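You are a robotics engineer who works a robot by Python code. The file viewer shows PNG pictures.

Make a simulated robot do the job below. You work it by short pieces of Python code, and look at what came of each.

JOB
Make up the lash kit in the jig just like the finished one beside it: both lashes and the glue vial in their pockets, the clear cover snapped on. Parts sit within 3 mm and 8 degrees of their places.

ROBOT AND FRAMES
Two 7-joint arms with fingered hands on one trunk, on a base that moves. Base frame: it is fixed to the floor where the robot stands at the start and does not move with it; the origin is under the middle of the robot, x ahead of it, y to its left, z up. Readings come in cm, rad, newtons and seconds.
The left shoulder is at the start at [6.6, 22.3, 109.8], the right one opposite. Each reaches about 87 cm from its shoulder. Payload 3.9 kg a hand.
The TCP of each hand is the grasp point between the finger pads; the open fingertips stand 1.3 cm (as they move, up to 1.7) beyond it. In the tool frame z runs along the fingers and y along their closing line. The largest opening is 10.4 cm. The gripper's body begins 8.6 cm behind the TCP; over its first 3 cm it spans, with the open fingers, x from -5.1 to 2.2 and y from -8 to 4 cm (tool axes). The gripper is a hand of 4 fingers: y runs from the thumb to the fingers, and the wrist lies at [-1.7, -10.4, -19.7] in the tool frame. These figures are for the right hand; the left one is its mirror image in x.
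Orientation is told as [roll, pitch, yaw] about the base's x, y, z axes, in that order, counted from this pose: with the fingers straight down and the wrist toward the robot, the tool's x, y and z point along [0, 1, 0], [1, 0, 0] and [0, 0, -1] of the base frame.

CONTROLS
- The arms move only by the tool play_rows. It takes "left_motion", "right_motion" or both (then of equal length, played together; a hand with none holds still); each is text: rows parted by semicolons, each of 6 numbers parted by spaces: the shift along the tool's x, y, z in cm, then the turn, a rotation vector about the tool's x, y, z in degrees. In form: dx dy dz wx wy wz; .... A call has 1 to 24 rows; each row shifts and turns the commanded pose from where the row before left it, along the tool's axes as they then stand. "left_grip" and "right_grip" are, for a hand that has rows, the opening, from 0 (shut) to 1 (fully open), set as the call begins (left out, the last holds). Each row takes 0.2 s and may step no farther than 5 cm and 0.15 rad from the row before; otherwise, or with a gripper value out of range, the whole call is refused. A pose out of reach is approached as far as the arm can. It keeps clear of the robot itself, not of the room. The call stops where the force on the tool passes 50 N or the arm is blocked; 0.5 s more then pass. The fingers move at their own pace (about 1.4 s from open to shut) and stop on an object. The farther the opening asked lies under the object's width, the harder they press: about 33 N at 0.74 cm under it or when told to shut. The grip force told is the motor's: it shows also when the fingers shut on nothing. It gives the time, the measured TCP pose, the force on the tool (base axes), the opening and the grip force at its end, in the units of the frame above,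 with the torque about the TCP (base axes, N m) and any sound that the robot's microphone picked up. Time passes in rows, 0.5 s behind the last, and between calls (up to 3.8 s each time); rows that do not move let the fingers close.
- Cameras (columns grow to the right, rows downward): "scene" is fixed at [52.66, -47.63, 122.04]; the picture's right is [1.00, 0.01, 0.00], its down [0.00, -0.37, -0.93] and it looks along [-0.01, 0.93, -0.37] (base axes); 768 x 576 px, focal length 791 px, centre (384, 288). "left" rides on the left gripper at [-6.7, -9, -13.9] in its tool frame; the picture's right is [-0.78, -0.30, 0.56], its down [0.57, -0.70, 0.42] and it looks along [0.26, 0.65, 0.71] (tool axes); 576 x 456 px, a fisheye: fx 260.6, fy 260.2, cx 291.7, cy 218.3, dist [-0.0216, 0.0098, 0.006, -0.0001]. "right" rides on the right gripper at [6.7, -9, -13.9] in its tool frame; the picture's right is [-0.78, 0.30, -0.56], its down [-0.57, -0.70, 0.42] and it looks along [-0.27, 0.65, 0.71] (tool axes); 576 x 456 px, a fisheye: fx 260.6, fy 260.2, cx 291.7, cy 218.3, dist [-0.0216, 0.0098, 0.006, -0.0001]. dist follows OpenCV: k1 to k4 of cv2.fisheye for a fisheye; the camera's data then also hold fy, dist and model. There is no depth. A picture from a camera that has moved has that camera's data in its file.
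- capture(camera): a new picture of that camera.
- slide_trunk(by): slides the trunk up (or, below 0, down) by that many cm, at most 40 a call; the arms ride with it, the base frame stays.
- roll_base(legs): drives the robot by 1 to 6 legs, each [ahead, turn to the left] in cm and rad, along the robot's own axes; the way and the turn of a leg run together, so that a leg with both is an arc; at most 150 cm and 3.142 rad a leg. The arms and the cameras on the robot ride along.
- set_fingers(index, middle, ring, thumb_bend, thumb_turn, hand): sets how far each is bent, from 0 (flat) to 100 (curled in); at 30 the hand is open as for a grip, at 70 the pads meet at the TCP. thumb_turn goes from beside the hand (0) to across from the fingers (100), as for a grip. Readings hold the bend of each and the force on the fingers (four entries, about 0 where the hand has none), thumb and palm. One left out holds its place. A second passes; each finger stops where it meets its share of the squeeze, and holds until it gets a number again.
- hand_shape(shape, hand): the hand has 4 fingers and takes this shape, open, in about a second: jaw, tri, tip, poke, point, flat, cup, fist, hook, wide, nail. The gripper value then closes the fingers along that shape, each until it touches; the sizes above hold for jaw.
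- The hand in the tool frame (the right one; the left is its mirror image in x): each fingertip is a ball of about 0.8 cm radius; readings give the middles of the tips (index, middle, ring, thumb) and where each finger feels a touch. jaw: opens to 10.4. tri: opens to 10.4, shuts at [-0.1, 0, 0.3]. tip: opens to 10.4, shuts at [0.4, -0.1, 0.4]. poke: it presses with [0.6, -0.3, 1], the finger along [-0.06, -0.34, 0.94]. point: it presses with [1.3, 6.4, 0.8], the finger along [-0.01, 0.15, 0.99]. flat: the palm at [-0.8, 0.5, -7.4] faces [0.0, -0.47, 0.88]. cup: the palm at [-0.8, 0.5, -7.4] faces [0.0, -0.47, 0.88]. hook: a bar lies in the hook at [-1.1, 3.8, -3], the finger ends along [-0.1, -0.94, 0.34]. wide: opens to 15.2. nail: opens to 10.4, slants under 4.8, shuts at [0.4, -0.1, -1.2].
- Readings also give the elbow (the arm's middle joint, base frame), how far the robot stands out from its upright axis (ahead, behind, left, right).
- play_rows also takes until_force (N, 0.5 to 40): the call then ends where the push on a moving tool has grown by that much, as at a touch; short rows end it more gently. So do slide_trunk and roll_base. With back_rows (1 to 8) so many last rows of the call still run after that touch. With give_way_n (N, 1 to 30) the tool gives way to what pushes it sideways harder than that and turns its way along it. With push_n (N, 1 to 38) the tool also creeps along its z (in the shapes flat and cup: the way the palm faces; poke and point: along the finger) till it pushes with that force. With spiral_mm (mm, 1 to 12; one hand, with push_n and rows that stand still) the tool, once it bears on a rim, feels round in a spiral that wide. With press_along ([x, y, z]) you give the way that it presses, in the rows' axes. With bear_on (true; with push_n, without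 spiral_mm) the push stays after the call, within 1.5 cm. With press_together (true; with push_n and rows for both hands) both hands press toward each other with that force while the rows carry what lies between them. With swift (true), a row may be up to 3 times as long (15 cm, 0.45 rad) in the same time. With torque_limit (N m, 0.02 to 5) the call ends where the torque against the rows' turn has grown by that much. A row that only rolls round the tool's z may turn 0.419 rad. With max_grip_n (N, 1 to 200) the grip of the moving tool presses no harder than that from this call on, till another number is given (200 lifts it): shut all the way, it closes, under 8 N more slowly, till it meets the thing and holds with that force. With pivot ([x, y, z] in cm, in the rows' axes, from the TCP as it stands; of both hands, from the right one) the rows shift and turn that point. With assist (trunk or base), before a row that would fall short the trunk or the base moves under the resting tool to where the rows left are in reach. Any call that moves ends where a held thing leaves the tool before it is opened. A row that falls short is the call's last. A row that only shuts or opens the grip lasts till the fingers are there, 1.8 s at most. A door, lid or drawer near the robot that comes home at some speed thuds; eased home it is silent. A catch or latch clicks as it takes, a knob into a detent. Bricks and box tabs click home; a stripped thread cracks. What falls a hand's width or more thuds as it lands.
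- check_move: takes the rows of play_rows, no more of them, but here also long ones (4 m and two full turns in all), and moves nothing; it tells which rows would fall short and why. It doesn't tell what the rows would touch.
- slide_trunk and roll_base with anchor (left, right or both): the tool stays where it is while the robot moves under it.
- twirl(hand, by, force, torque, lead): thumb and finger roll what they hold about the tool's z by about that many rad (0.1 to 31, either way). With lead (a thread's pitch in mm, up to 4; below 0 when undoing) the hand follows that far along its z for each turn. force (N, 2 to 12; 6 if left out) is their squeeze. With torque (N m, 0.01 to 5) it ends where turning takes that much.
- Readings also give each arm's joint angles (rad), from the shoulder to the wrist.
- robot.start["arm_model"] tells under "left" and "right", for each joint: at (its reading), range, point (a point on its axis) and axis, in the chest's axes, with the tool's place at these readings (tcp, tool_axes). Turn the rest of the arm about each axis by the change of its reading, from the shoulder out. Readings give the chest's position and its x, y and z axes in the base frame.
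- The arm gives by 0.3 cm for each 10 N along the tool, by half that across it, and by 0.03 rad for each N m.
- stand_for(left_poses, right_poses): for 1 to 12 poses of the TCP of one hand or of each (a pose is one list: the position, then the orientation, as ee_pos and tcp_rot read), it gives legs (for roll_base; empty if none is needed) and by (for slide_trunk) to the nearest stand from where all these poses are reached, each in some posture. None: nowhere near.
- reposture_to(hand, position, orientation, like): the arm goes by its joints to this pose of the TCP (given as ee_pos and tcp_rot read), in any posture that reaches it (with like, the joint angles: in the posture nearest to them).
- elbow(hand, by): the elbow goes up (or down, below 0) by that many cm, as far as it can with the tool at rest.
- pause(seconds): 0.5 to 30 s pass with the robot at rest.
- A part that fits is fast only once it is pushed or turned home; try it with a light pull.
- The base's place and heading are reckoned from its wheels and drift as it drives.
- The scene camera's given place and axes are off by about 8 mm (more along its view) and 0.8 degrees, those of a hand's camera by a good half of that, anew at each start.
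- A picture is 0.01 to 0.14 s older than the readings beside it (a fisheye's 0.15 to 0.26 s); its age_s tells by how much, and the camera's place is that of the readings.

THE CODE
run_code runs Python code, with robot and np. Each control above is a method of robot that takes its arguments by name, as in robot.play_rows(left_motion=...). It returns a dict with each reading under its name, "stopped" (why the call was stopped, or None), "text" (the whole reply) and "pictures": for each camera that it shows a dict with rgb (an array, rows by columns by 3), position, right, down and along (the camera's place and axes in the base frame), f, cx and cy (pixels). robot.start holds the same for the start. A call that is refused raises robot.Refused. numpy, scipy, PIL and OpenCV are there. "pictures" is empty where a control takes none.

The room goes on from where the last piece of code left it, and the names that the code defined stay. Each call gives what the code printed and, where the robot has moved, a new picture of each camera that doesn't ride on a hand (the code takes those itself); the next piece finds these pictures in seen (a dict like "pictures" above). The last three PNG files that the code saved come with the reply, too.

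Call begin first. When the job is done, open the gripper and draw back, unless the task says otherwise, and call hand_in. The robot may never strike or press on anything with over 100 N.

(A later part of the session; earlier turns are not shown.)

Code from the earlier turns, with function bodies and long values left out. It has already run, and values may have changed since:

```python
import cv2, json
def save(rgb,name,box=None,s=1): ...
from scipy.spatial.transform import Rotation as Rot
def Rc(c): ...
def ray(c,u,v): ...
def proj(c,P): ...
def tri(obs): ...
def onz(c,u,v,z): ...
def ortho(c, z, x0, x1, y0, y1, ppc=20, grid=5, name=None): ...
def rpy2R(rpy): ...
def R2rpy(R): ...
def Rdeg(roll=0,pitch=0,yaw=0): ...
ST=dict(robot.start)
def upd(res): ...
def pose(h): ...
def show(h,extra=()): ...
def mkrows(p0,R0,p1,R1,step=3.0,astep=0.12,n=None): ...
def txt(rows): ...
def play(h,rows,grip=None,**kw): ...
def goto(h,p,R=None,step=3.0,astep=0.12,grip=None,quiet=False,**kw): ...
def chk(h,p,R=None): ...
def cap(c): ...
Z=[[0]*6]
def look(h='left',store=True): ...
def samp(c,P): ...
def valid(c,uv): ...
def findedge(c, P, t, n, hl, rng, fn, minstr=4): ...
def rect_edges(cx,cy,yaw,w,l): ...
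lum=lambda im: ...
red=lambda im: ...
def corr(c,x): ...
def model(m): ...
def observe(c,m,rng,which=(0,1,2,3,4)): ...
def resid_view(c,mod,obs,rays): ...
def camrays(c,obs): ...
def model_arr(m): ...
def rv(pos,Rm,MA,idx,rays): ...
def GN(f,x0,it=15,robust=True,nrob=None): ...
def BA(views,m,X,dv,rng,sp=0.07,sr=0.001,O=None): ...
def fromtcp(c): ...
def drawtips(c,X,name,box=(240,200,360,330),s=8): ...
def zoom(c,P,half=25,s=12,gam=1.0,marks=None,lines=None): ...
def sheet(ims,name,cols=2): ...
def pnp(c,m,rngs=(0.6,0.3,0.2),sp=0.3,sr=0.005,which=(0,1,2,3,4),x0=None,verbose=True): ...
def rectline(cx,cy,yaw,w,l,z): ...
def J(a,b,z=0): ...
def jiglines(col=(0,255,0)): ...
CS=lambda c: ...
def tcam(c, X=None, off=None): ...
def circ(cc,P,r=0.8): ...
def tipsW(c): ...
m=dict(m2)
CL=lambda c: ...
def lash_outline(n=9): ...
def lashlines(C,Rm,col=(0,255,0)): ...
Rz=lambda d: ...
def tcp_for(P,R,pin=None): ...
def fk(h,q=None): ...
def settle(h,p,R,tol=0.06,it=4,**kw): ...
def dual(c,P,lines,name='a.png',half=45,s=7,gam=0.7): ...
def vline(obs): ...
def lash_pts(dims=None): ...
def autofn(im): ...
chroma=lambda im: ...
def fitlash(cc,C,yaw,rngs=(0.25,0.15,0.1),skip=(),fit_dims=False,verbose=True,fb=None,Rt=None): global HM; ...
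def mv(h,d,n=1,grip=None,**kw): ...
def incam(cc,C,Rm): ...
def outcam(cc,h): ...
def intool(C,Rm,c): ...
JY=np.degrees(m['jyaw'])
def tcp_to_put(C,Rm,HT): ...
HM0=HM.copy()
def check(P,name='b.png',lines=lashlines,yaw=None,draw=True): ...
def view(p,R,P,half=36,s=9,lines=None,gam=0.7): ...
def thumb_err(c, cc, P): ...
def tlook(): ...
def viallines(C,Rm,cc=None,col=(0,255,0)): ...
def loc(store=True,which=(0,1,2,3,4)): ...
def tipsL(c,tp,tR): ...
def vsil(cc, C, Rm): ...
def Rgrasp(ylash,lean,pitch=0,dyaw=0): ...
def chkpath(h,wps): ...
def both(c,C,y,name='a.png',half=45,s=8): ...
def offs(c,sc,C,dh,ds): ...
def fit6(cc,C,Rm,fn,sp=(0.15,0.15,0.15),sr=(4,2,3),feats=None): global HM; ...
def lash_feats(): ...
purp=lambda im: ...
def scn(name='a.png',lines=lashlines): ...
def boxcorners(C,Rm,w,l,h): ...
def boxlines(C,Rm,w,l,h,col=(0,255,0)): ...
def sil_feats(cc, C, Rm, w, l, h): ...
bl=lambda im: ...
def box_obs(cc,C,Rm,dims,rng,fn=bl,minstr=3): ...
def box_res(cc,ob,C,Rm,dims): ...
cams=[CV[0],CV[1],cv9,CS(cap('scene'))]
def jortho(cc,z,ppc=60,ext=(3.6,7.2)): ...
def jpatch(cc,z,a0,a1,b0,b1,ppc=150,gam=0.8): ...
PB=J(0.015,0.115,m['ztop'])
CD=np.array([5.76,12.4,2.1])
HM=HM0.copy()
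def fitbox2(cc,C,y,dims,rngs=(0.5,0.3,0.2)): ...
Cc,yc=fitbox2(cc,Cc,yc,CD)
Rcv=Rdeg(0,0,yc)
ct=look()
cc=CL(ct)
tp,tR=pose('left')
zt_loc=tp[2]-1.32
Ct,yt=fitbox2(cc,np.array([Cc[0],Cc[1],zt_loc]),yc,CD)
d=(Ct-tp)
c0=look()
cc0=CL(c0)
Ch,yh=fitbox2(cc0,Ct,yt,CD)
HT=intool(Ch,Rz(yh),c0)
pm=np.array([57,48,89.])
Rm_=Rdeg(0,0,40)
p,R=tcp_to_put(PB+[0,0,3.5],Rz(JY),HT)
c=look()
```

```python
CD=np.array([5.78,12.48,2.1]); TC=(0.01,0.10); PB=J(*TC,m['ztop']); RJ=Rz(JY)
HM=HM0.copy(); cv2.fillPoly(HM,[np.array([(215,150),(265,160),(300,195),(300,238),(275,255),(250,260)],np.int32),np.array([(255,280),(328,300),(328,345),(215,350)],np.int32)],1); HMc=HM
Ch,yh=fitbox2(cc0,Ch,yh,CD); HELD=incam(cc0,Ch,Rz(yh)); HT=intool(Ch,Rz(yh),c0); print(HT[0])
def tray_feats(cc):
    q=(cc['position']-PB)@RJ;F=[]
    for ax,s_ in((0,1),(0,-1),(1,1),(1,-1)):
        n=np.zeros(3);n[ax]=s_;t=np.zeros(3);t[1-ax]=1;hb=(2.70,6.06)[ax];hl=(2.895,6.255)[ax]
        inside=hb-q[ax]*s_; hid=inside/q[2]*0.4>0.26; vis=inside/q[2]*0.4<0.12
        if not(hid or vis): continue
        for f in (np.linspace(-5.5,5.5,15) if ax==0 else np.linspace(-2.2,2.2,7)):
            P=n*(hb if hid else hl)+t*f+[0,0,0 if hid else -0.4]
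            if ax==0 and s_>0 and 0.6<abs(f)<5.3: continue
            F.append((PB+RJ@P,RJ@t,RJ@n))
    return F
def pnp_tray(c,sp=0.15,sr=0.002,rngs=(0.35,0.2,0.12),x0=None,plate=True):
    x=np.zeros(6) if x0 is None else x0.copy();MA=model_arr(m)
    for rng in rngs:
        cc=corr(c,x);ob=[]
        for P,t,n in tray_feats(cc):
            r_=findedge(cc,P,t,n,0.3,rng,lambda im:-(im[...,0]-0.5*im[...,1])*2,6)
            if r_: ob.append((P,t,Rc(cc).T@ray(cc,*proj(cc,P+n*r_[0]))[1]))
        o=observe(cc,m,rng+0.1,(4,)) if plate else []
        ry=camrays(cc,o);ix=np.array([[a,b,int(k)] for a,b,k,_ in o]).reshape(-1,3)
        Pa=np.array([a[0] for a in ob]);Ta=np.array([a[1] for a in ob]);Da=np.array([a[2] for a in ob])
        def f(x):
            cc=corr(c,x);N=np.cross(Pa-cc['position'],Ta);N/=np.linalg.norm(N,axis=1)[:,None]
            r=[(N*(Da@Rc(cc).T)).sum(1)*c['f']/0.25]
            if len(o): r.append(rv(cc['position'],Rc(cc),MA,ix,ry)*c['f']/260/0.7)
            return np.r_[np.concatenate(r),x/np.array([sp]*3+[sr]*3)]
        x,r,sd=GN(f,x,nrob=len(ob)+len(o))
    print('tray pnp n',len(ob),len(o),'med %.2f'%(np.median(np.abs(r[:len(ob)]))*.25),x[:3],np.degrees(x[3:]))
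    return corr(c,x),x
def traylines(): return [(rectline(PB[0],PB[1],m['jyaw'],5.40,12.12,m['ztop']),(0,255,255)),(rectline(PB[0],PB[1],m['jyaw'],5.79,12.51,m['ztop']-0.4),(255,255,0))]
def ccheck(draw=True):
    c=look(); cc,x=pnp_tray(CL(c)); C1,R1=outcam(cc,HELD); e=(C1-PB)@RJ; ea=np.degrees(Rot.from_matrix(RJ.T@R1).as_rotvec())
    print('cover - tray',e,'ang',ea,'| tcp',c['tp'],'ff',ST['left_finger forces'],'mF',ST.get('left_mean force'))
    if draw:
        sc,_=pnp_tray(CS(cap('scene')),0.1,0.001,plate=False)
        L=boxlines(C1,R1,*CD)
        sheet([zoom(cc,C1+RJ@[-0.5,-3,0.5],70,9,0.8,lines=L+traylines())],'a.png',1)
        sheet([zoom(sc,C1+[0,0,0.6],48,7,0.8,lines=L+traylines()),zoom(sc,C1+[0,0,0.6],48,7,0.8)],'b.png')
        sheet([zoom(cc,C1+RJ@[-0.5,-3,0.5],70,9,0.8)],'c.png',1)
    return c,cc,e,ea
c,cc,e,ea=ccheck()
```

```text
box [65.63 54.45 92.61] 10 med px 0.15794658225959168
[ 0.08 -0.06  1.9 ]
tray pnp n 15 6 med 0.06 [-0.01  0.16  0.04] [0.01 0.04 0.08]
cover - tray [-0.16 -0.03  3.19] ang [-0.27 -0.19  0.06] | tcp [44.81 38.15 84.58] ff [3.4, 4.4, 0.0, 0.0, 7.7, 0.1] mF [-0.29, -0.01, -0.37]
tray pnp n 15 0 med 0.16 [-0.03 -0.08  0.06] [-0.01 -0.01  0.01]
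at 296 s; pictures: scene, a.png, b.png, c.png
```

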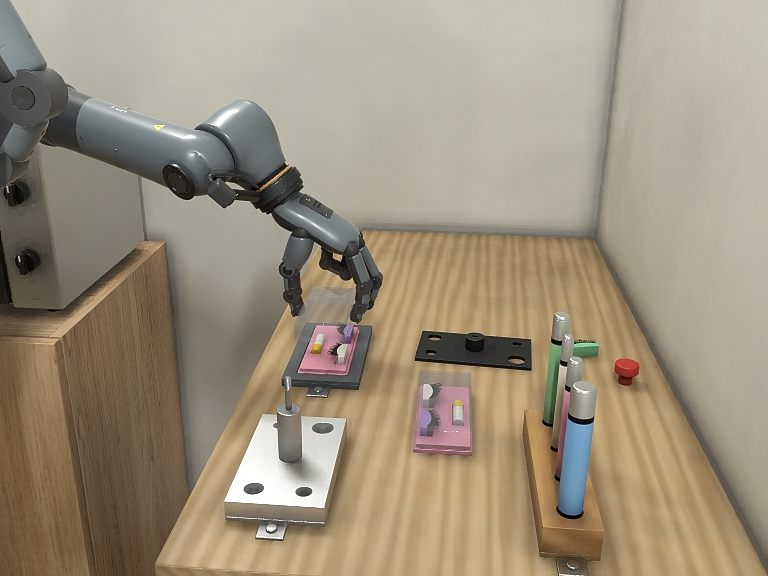

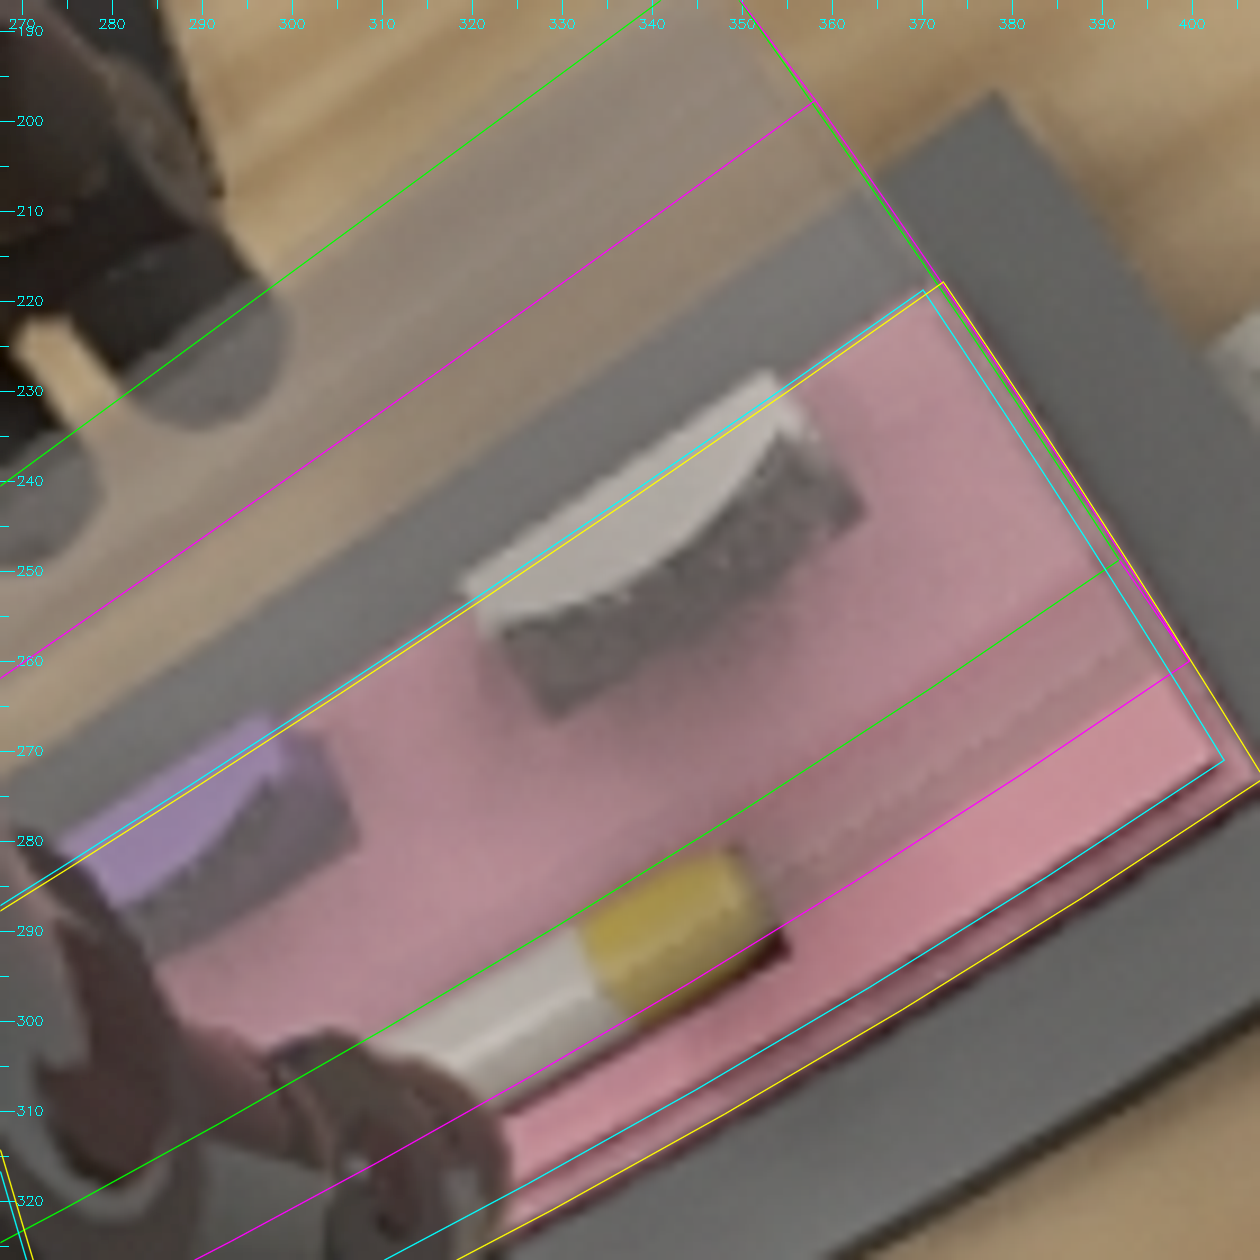

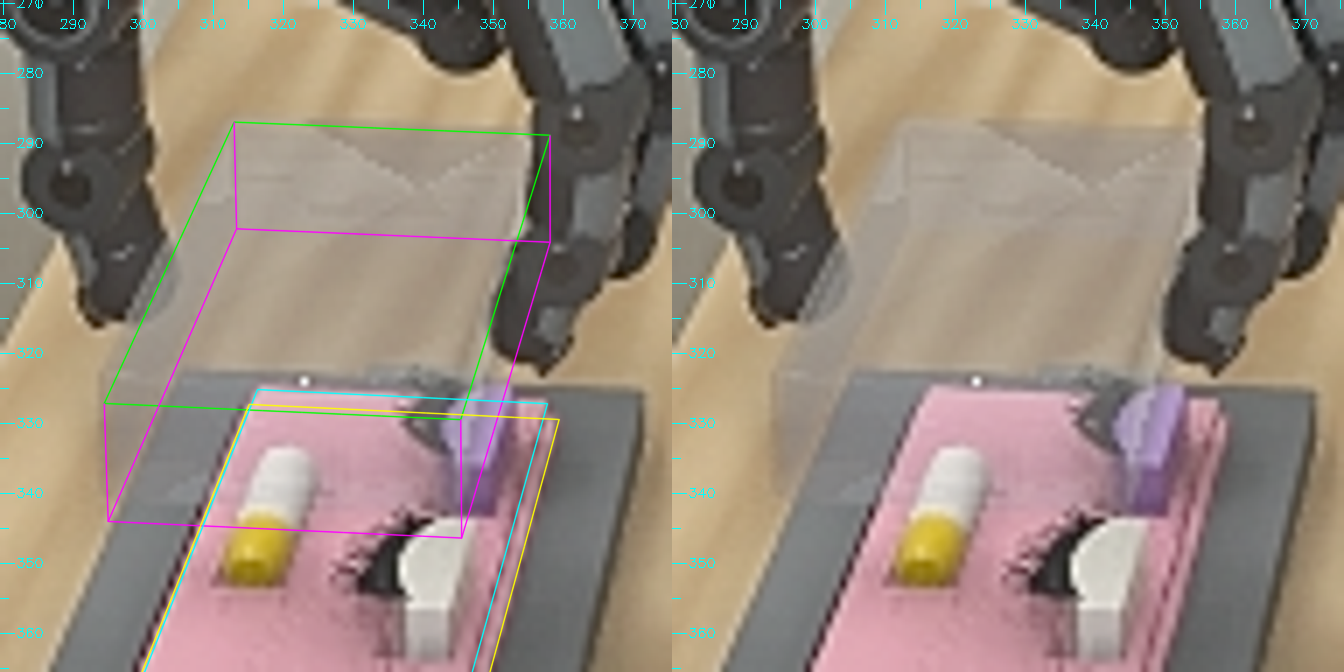

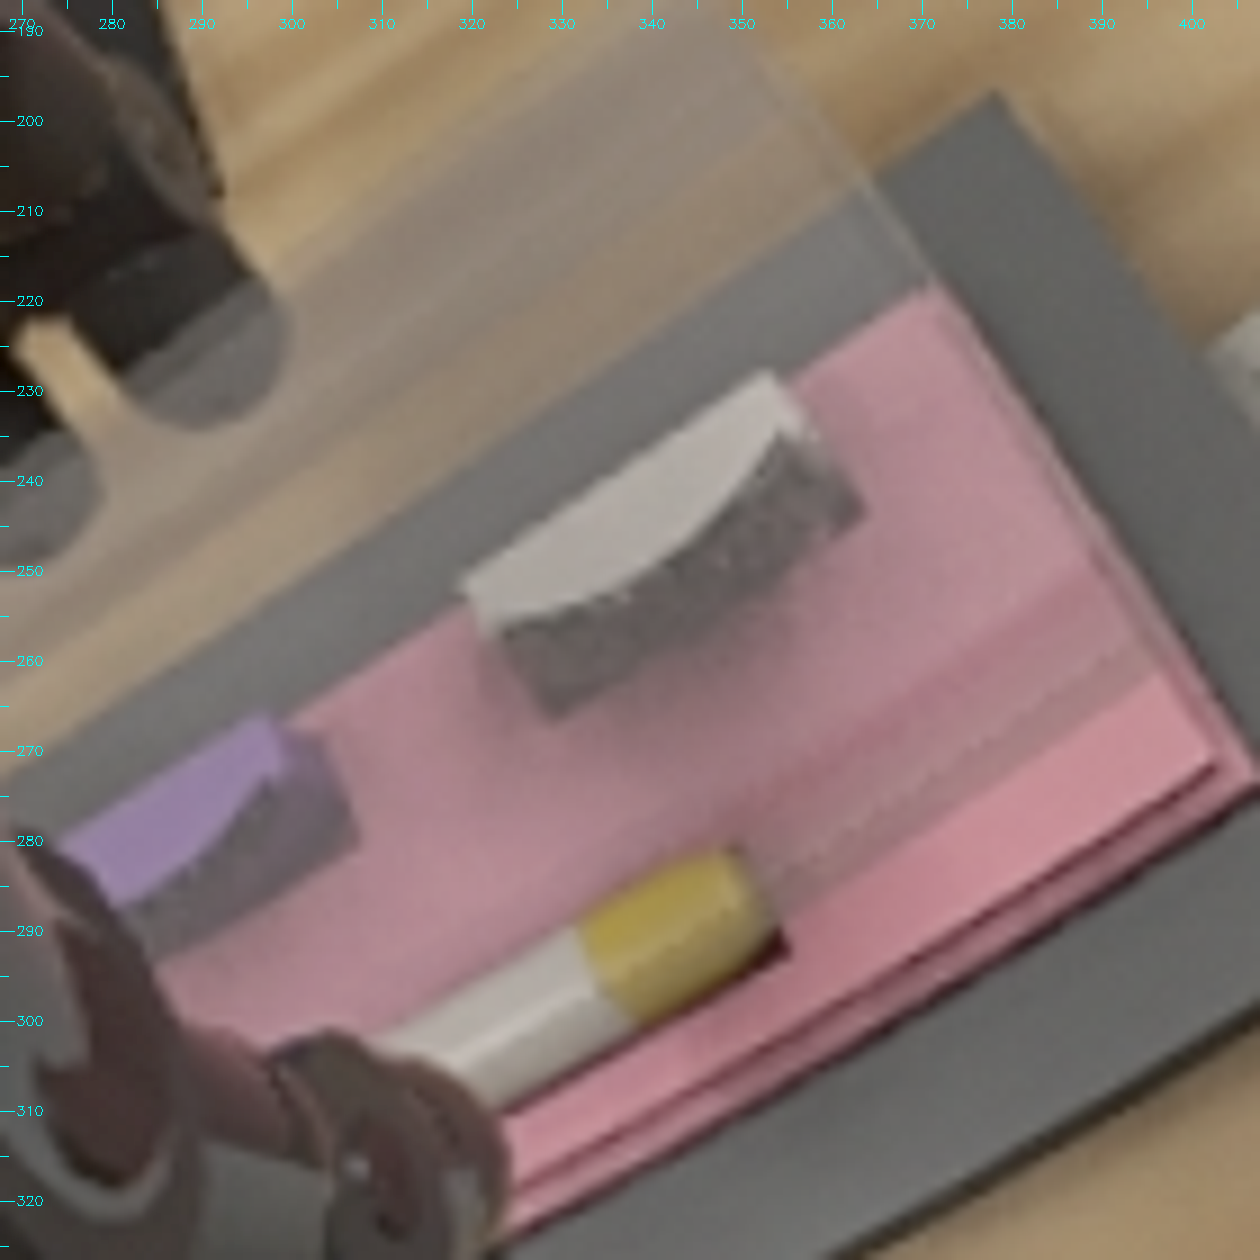

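```python
def avgscene(n=4):
    a=cap('scene'); im=np.asarray(a['rgb']).astype(np.float32)
    for i in range(n-1): im+=np.asarray(cap('scene')['rgb'])
    a['rgb']=im/n; return a
s1=avgscene(); sc,_=pnp_tray(CS(s1),0.1,0.001,plate=False)
ref=np.asarray(cams[3]['rgb']).astype(np.float32)
g=np.median(s1['rgb'][400:560,330:400]/ref[400:560,330:400],axis=(0,1)); print(g)
dif=s1['rgb']/g/np.maximum(ref,10); dch=np.clip(128+400*(dif[...,2]-dif[...,0]),0,255)
dd=dict(sc); dd['rgb']=np.repeat(dch[...,None],3,2)
d2=dict(sc); d2['rgb']=np.clip(128+300*(dif-1),0,255)
C1,R1=outcam(cc,HELD); L=boxlines(C1,R1,*CD)
sheet([zoom(dd,C1+[0,0,1],42,8,lines=L),zoom(dd,C1+[0,0,1],42,8),zoom(d2,C1+[0,0,1],42,8),zoom(sc,C1+[0,0,1],42,8,lines=[(circ(sc,cc['position']+Rc(cc)@((c['tp']+c['tR']@np.array(c['tips'][i])-CL(c)['position'])@Rc(CL(c))),0.75),(0,255,255)) for i in (0,1,3)])],'a.png')
```

```text
tray pnp n 15 0 med 0.16 [-0.03 -0.08  0.06] [-0.01 -0.01  0.01]
[1. 1. 1.]
at 296 s; pictures: a.png
```

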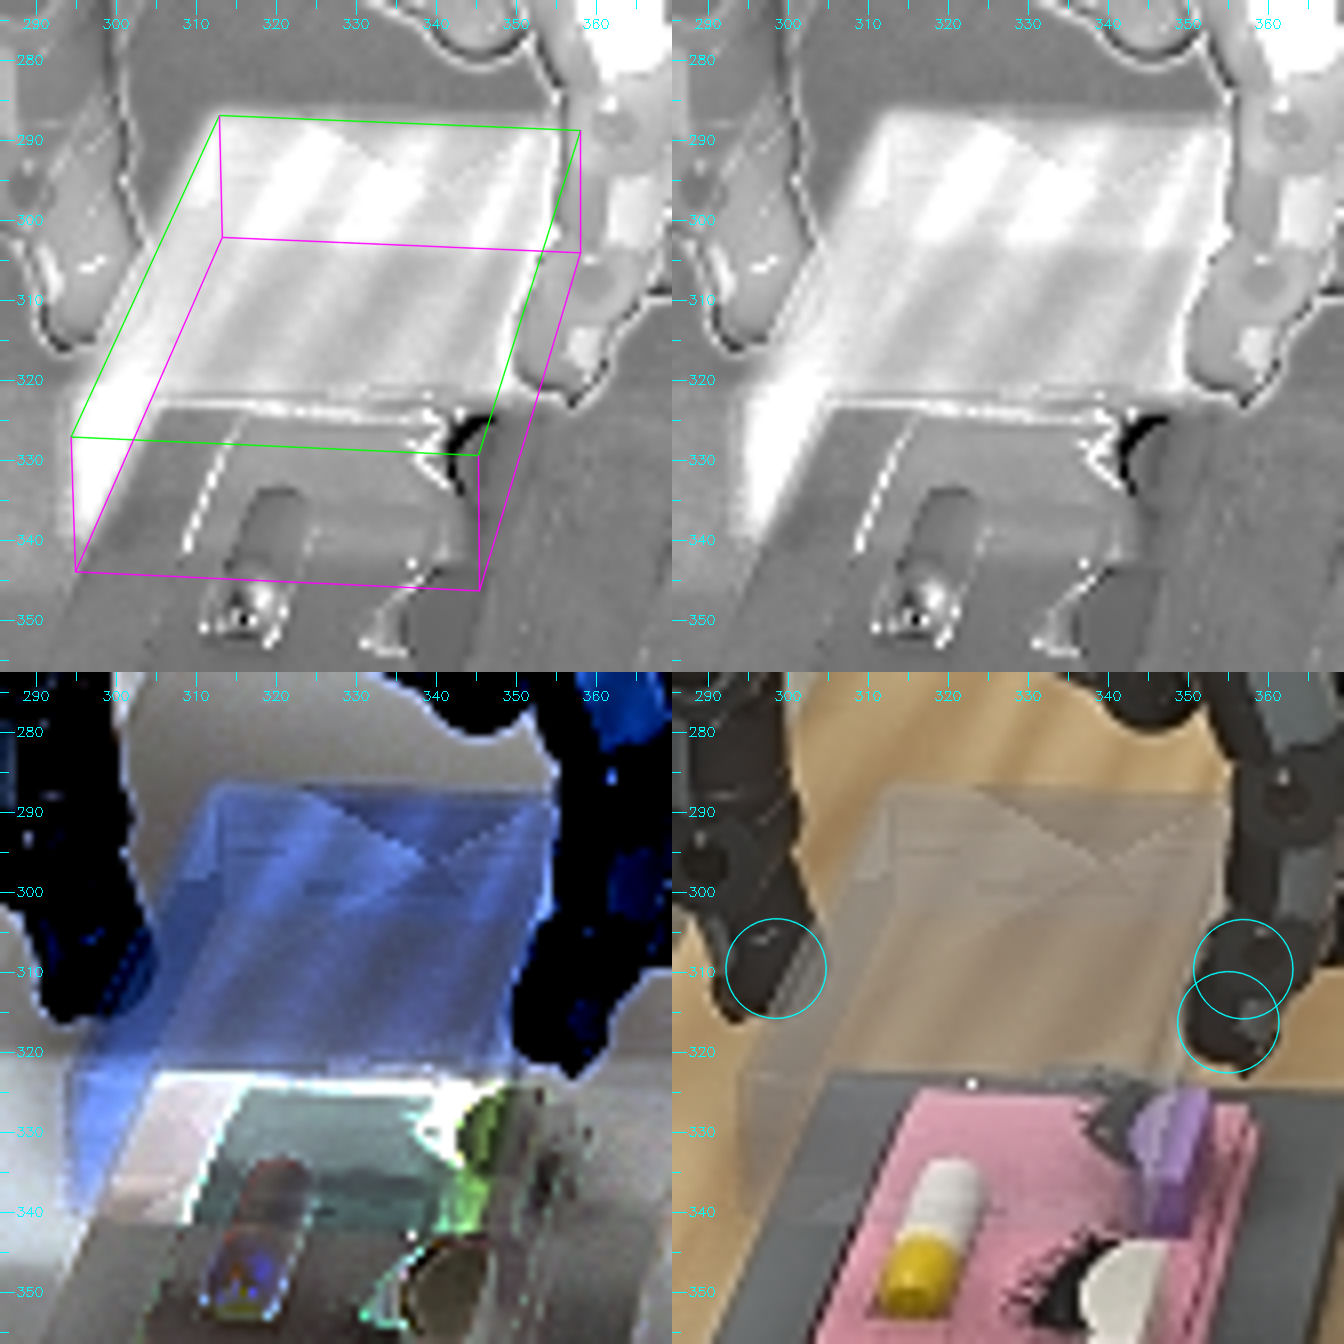

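```python
SV=[(sc,c,cc)]
mv('left',(0,0,4),4)
ims=[]
for p,yw_ in (((54,42,89),-45),((56,44,89),40),((58,44,89),85)):
    goto('left',p,Rdeg(0,0,yw_),step=1.5,astep=0.09); print(ST['left_elbow'],ST['left_joint angles'],ST['left_finger forces'])
    c_=look(); s_=CS(cap('scene')); C1,R1=outcam(CL(c_),HELD); SV.append((s_,c_,CL(c_)))
    ims.append(zoom(s_,C1+[0,0,1],65,5,0.8,lines=boxlines(C1,R1,*CD))); ims.append(zoom(s_,C1+[0,0,1],65,5,0.8))
sheet(ims[:4],'a.png');sheet(ims[4:],'b.png')
sheet([zoom(CL(c_),C1+R1@[0,-2,1],120,5,0.8,lines=boxlines(C1,R1,*CD))],'c.png',1)
```

```text
left t 299.6 pos [54.36, 41.89, 88.99] rot [ -0.1   0.5 -45.3] F [0.0, 0.7, 0.2] w 5.18 gf 7.8 stop None
[12.66, 50.65, 108.21] [0.243, 1.496, -0.164, 1.747, 1.862, -1.105, -0.599] [3.2, 4.4, 0.0, 0.0, 7.7, 0.0]
left t 303.9 pos [55.86, 44.04, 88.97] rot [-0.1  0.1 40.2] F [0.0, 0.2, 0.6] w 5.18 gf 8.0 stop None
[13.78, 50.5, 108.27] [0.307, 1.499, -0.419, 2.03, 0.829, -1.323, 1.388] [3.3, 4.4, 0.0, 0.1, 7.7, 0.0]
left t 306.6 pos [57.9, 44.15, 88.89] rot [ 0.4 -0.1 85. ] F [-0.3, 0.3, 0.1] w 5.18 gf 8.3 stop None
[23.32, 46.04, 102.56] [0.693, 1.157, -0.637, 1.737, 0.721, -1.948, 1.934] [3.2, 4.3, 0.0, 0.1, 7.8, 0.1]
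at 307 s; pictures: scene, a.png, b.png, c.png
```

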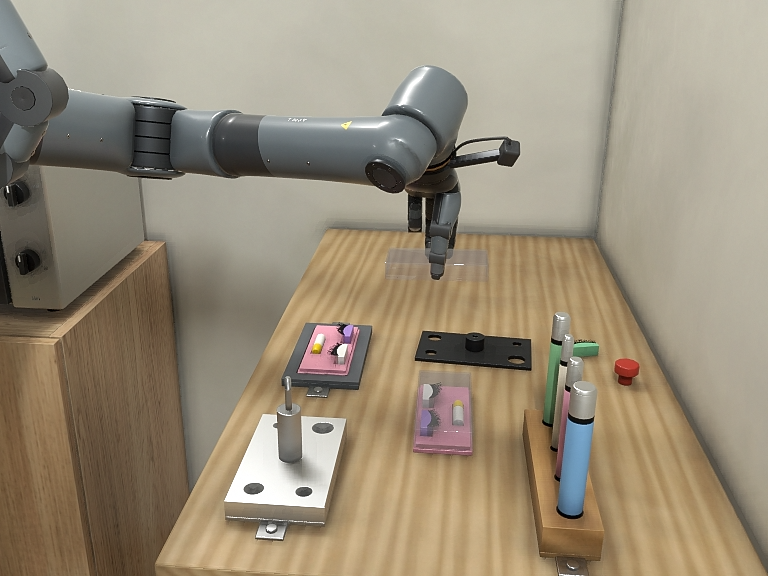

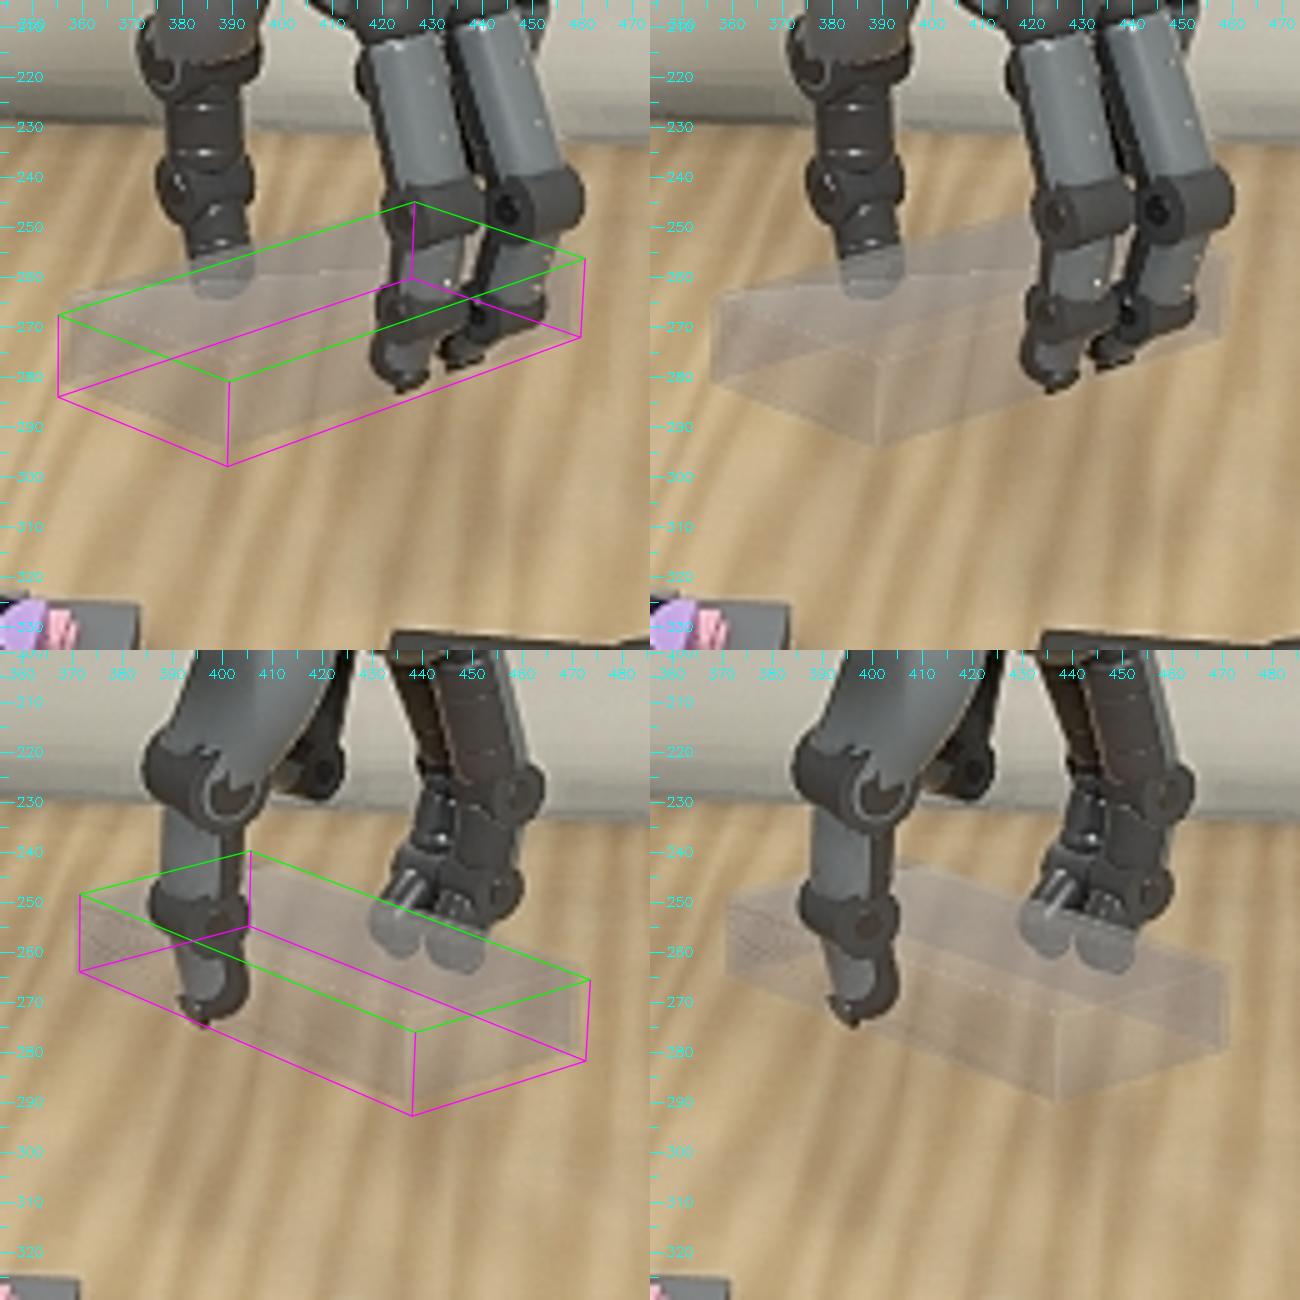

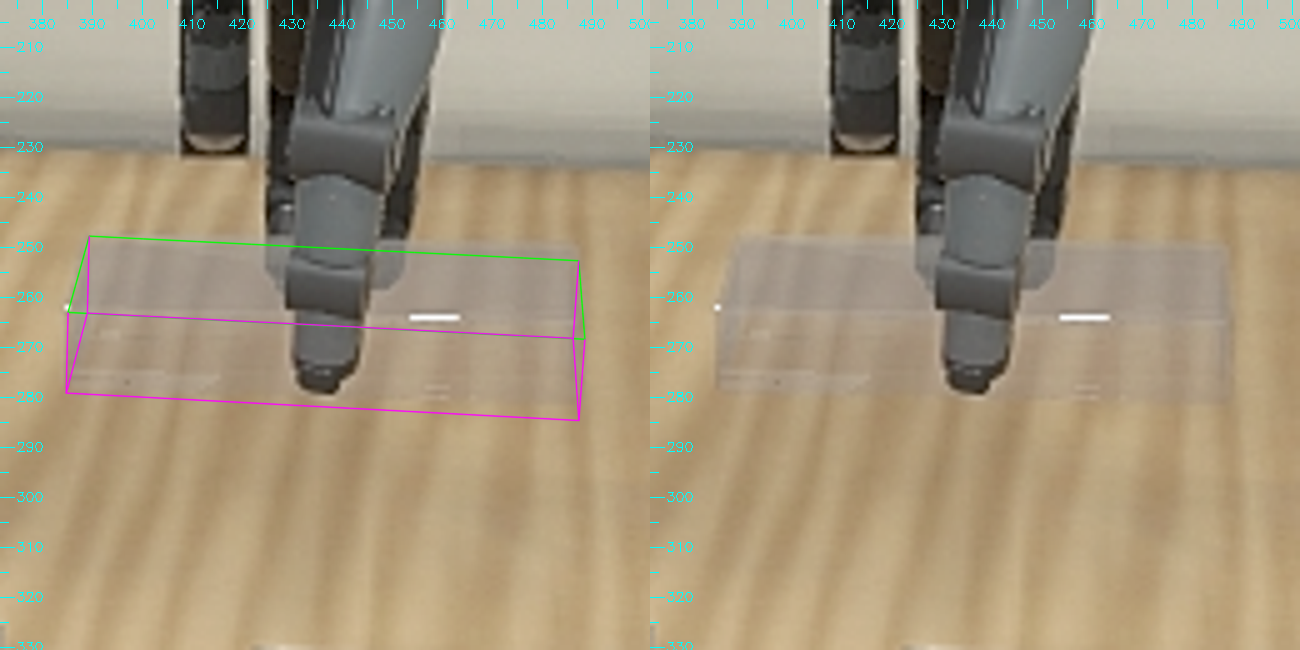

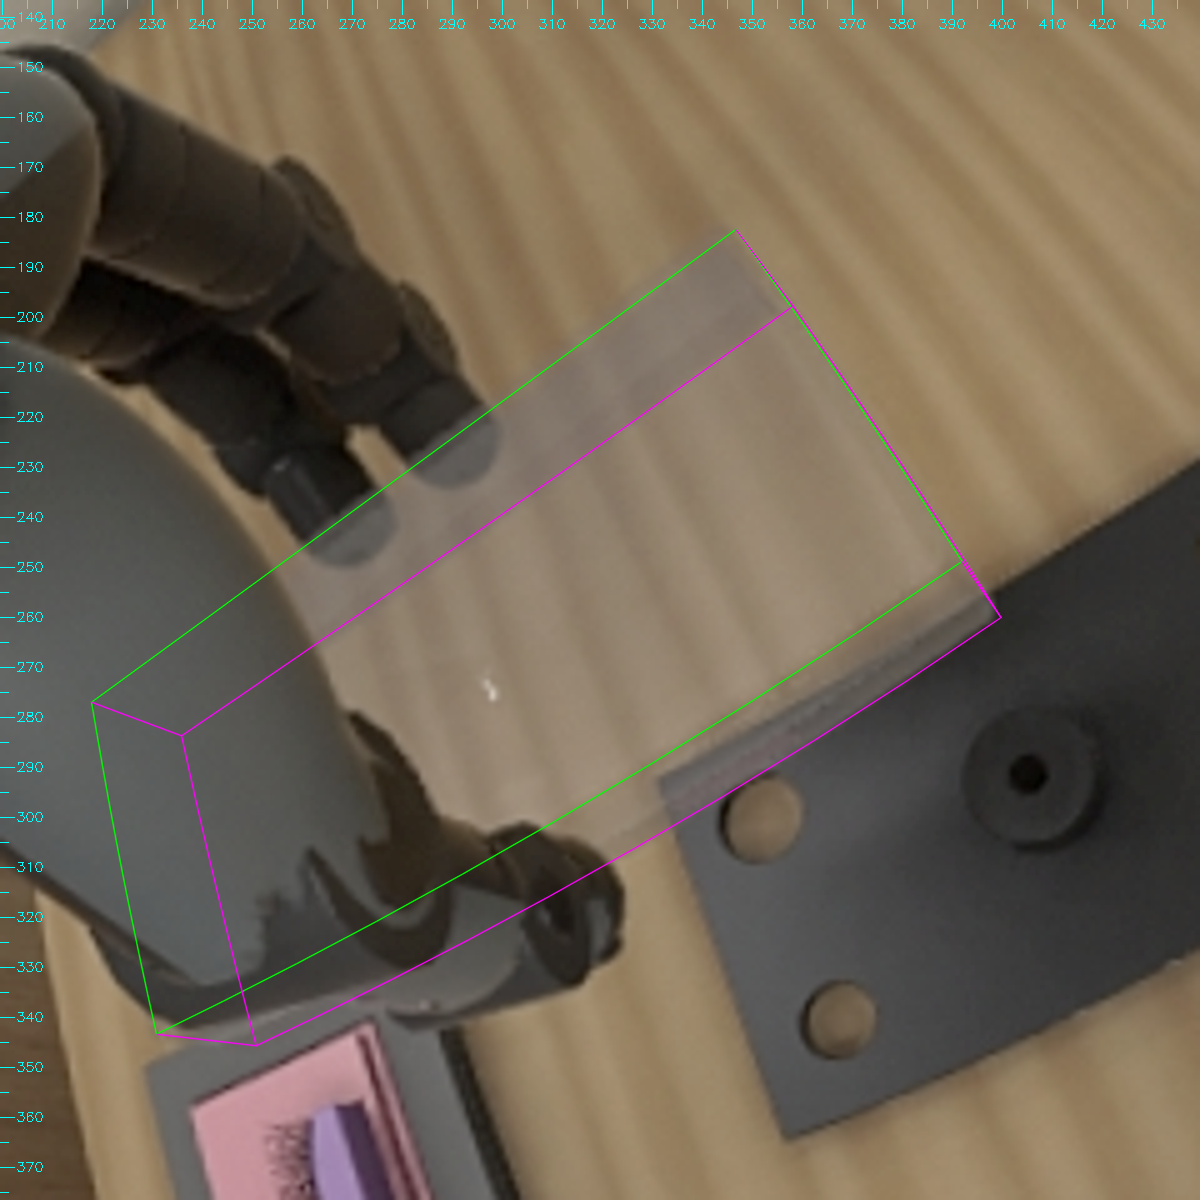

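```python
def sil_edges(cc,C,Rm,dims):
    q=(cc['position']-C)@Rm-np.array([0,0,dims[2]/2]);h=np.array(dims)/2;F=[]
    for a in range(3):
        b,c_=[i for i in range(3) if i!=a]
        for sb in(1,-1):
            for sc_ in(1,-1):
                fb=q[b]*sb>h[b];fc=q[c_]*sc_>h[c_]
                if fb==fc: continue
                t=np.zeros(3);t[a]=1
                for f in np.linspace(-.85,.85,(7,14,2)[a])*(0.4 if a==2 else 1):
                    u_=np.zeros(3);u_[a]=f*.5;u_[b]=sb*.5;u_[c_]=sc_*.5
                    Pl=u_*dims;d=Pl-q;n=np.cross(t,d);n/=np.linalg.norm(n)
                    if n@(Pl-t*Pl[a])<0:n=-n
                    F.append((u_+[0,0,.5],t,n))
    return F
def box_obs2(cc,C,Rm,dims,rng):
    ob=[]
    for u_,t,n in sil_edges(cc,C,Rm,dims):
        P=C+Rm@(u_*dims);n3=Rm@n
        im,uv=samp(cc,(P+np.linspace(-.4,.4,3)[:,None,None]*(Rm@t)+np.linspace(-rng-.25,rng+.25,9)[None,:,None]*n3))
        out=im[:,-2:]; 
        if im[...,0].min()<95 or (out[...,2]/out[...,0]).max()>0.72 or (out[...,1]/out[...,0]).min()<0.74: continue
        r_=findedge(cc,P,Rm@t,n3,0.35,rng,bl,3)
        if r_: ob.append((u_,t,ray(cc,*proj(cc,P+n3*r_[0]))[1]))
    return ob
H0_=HELD
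def heldx(x): return (H0_[0]+H0_[1]@x[:3],H0_[1]@Rot.from_rotvec(np.radians(x[3:6])).as_matrix())
x=np.zeros(9+3*len(SV)); x[2]=0.15; x[3]=-1.7
hcams=[SV[3][2],SV[2][2],SV[1][2]]
for rng in (0.35,0.25,0.2):
    H=heldx(x);dims=CD+x[6:9]
    OS=[box_obs2(s_,outcam(cc_,H)[0]+x[9+3*i:12+3*i],outcam(cc_,H)[1],dims,rng) for i,(s_,c_,cc_) in enumerate(SV)]
    OH=[box_obs2(cc_,*outcam(cc_,H),dims,rng) for cc_ in hcams]
    def f(x):
        H=heldx(x);dims=CD+x[6:9];r=[]
        for i,((s_,c_,cc_),o) in enumerate(zip(SV,OS)):
            C_,R_=outcam(cc_,H);r+=box_res(s_,o,C_+x[9+3*i:12+3*i],R_,dims)
        for cc_,o in zip(hcams,OH): r+=box_res(cc_,o,*outcam(cc_,H),dims)
        return np.r_[r,x[:3]/[.3,.3,.15],x[3:6]/3,x[6:9]/[.03,.05,.1],x[9:]/0.15]
    n=sum(map(len,OS+OH));x,r,sd=GN(f,x,nrob=n)
    print([len(o) for o in OS+OH],'med',np.median(np.abs(r[:n]))*.4,x[:9],'sd',sd[:9],x[9:])
H=heldx(x);dims=CD+x[6:9]
ims=[zoom(s_,outcam(cc_,H)[0]+[0,0,1],62,5,0.8,lines=boxlines(outcam(cc_,H)[0]+x[9+3*i:12+3*i],outcam(cc_,H)[1],*dims)) for i,(s_,c_,cc_) in enumerate(SV)]
sheet(ims,'a.png'); C1,R1=outcam(hcams[0],H)
sheet([zoom(hcams[0],C1+R1@[0,-2,1],120,5,0.8,lines=boxlines(C1,R1,*dims))],'b.png',1)
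print('tips in cover frame',[(SV[3][1]['tp']+SV[3][1]['tR']@np.array(q)-C1)@R1 for q in ST['left_touch'] if q])
```

```text
[14, 26, 30, 38, 11, 6, 11] med 0.3139003595829796 [-0.07  0.04 -0.   -1.47  0.21  0.78 -0.03  0.03  0.08] sd [0.04 0.02 0.05 0.12 0.22 0.14 0.03 0.03 0.02] [-0.01  0.03  0.03  0.04  0.05  0.05 -0.08 -0.06  0.04  0.01  0.05  0.21]
[14, 29, 32, 38, 11, 6, 9] med 0.31463346106671847 [-0.09  0.02  0.02 -1.64 -0.01  0.72 -0.02 -0.    0.07] sd [0.04 0.02 0.05 0.11 0.2  0.14 0.03 0.03 0.02] [ 0.03  0.04  0.05  0.02  0.02  0.03 -0.13  0.    0.05  0.02  0.06  0.2 ]
[14, 29, 32, 38, 11, 6, 12] med 0.3276296049302841 [-0.05  0.02 -0.01 -1.65 -0.02  0.67 -0.03 -0.    0.06] sd [0.03 0.02 0.05 0.11 0.2  0.14 0.02 0.03 0.02] [-0.01  0.05  0.09 -0.    0.02  0.07 -0.18  0.03  0.06  0.02  0.05  0.22]
tips in cover frame [array([ 2.69, -1.15,  1.48]), array([2.85, 0.86, 1.52]), array([-2.94, -0.04,  1.54])]
at 307 s; pictures: a.png, b.png
```

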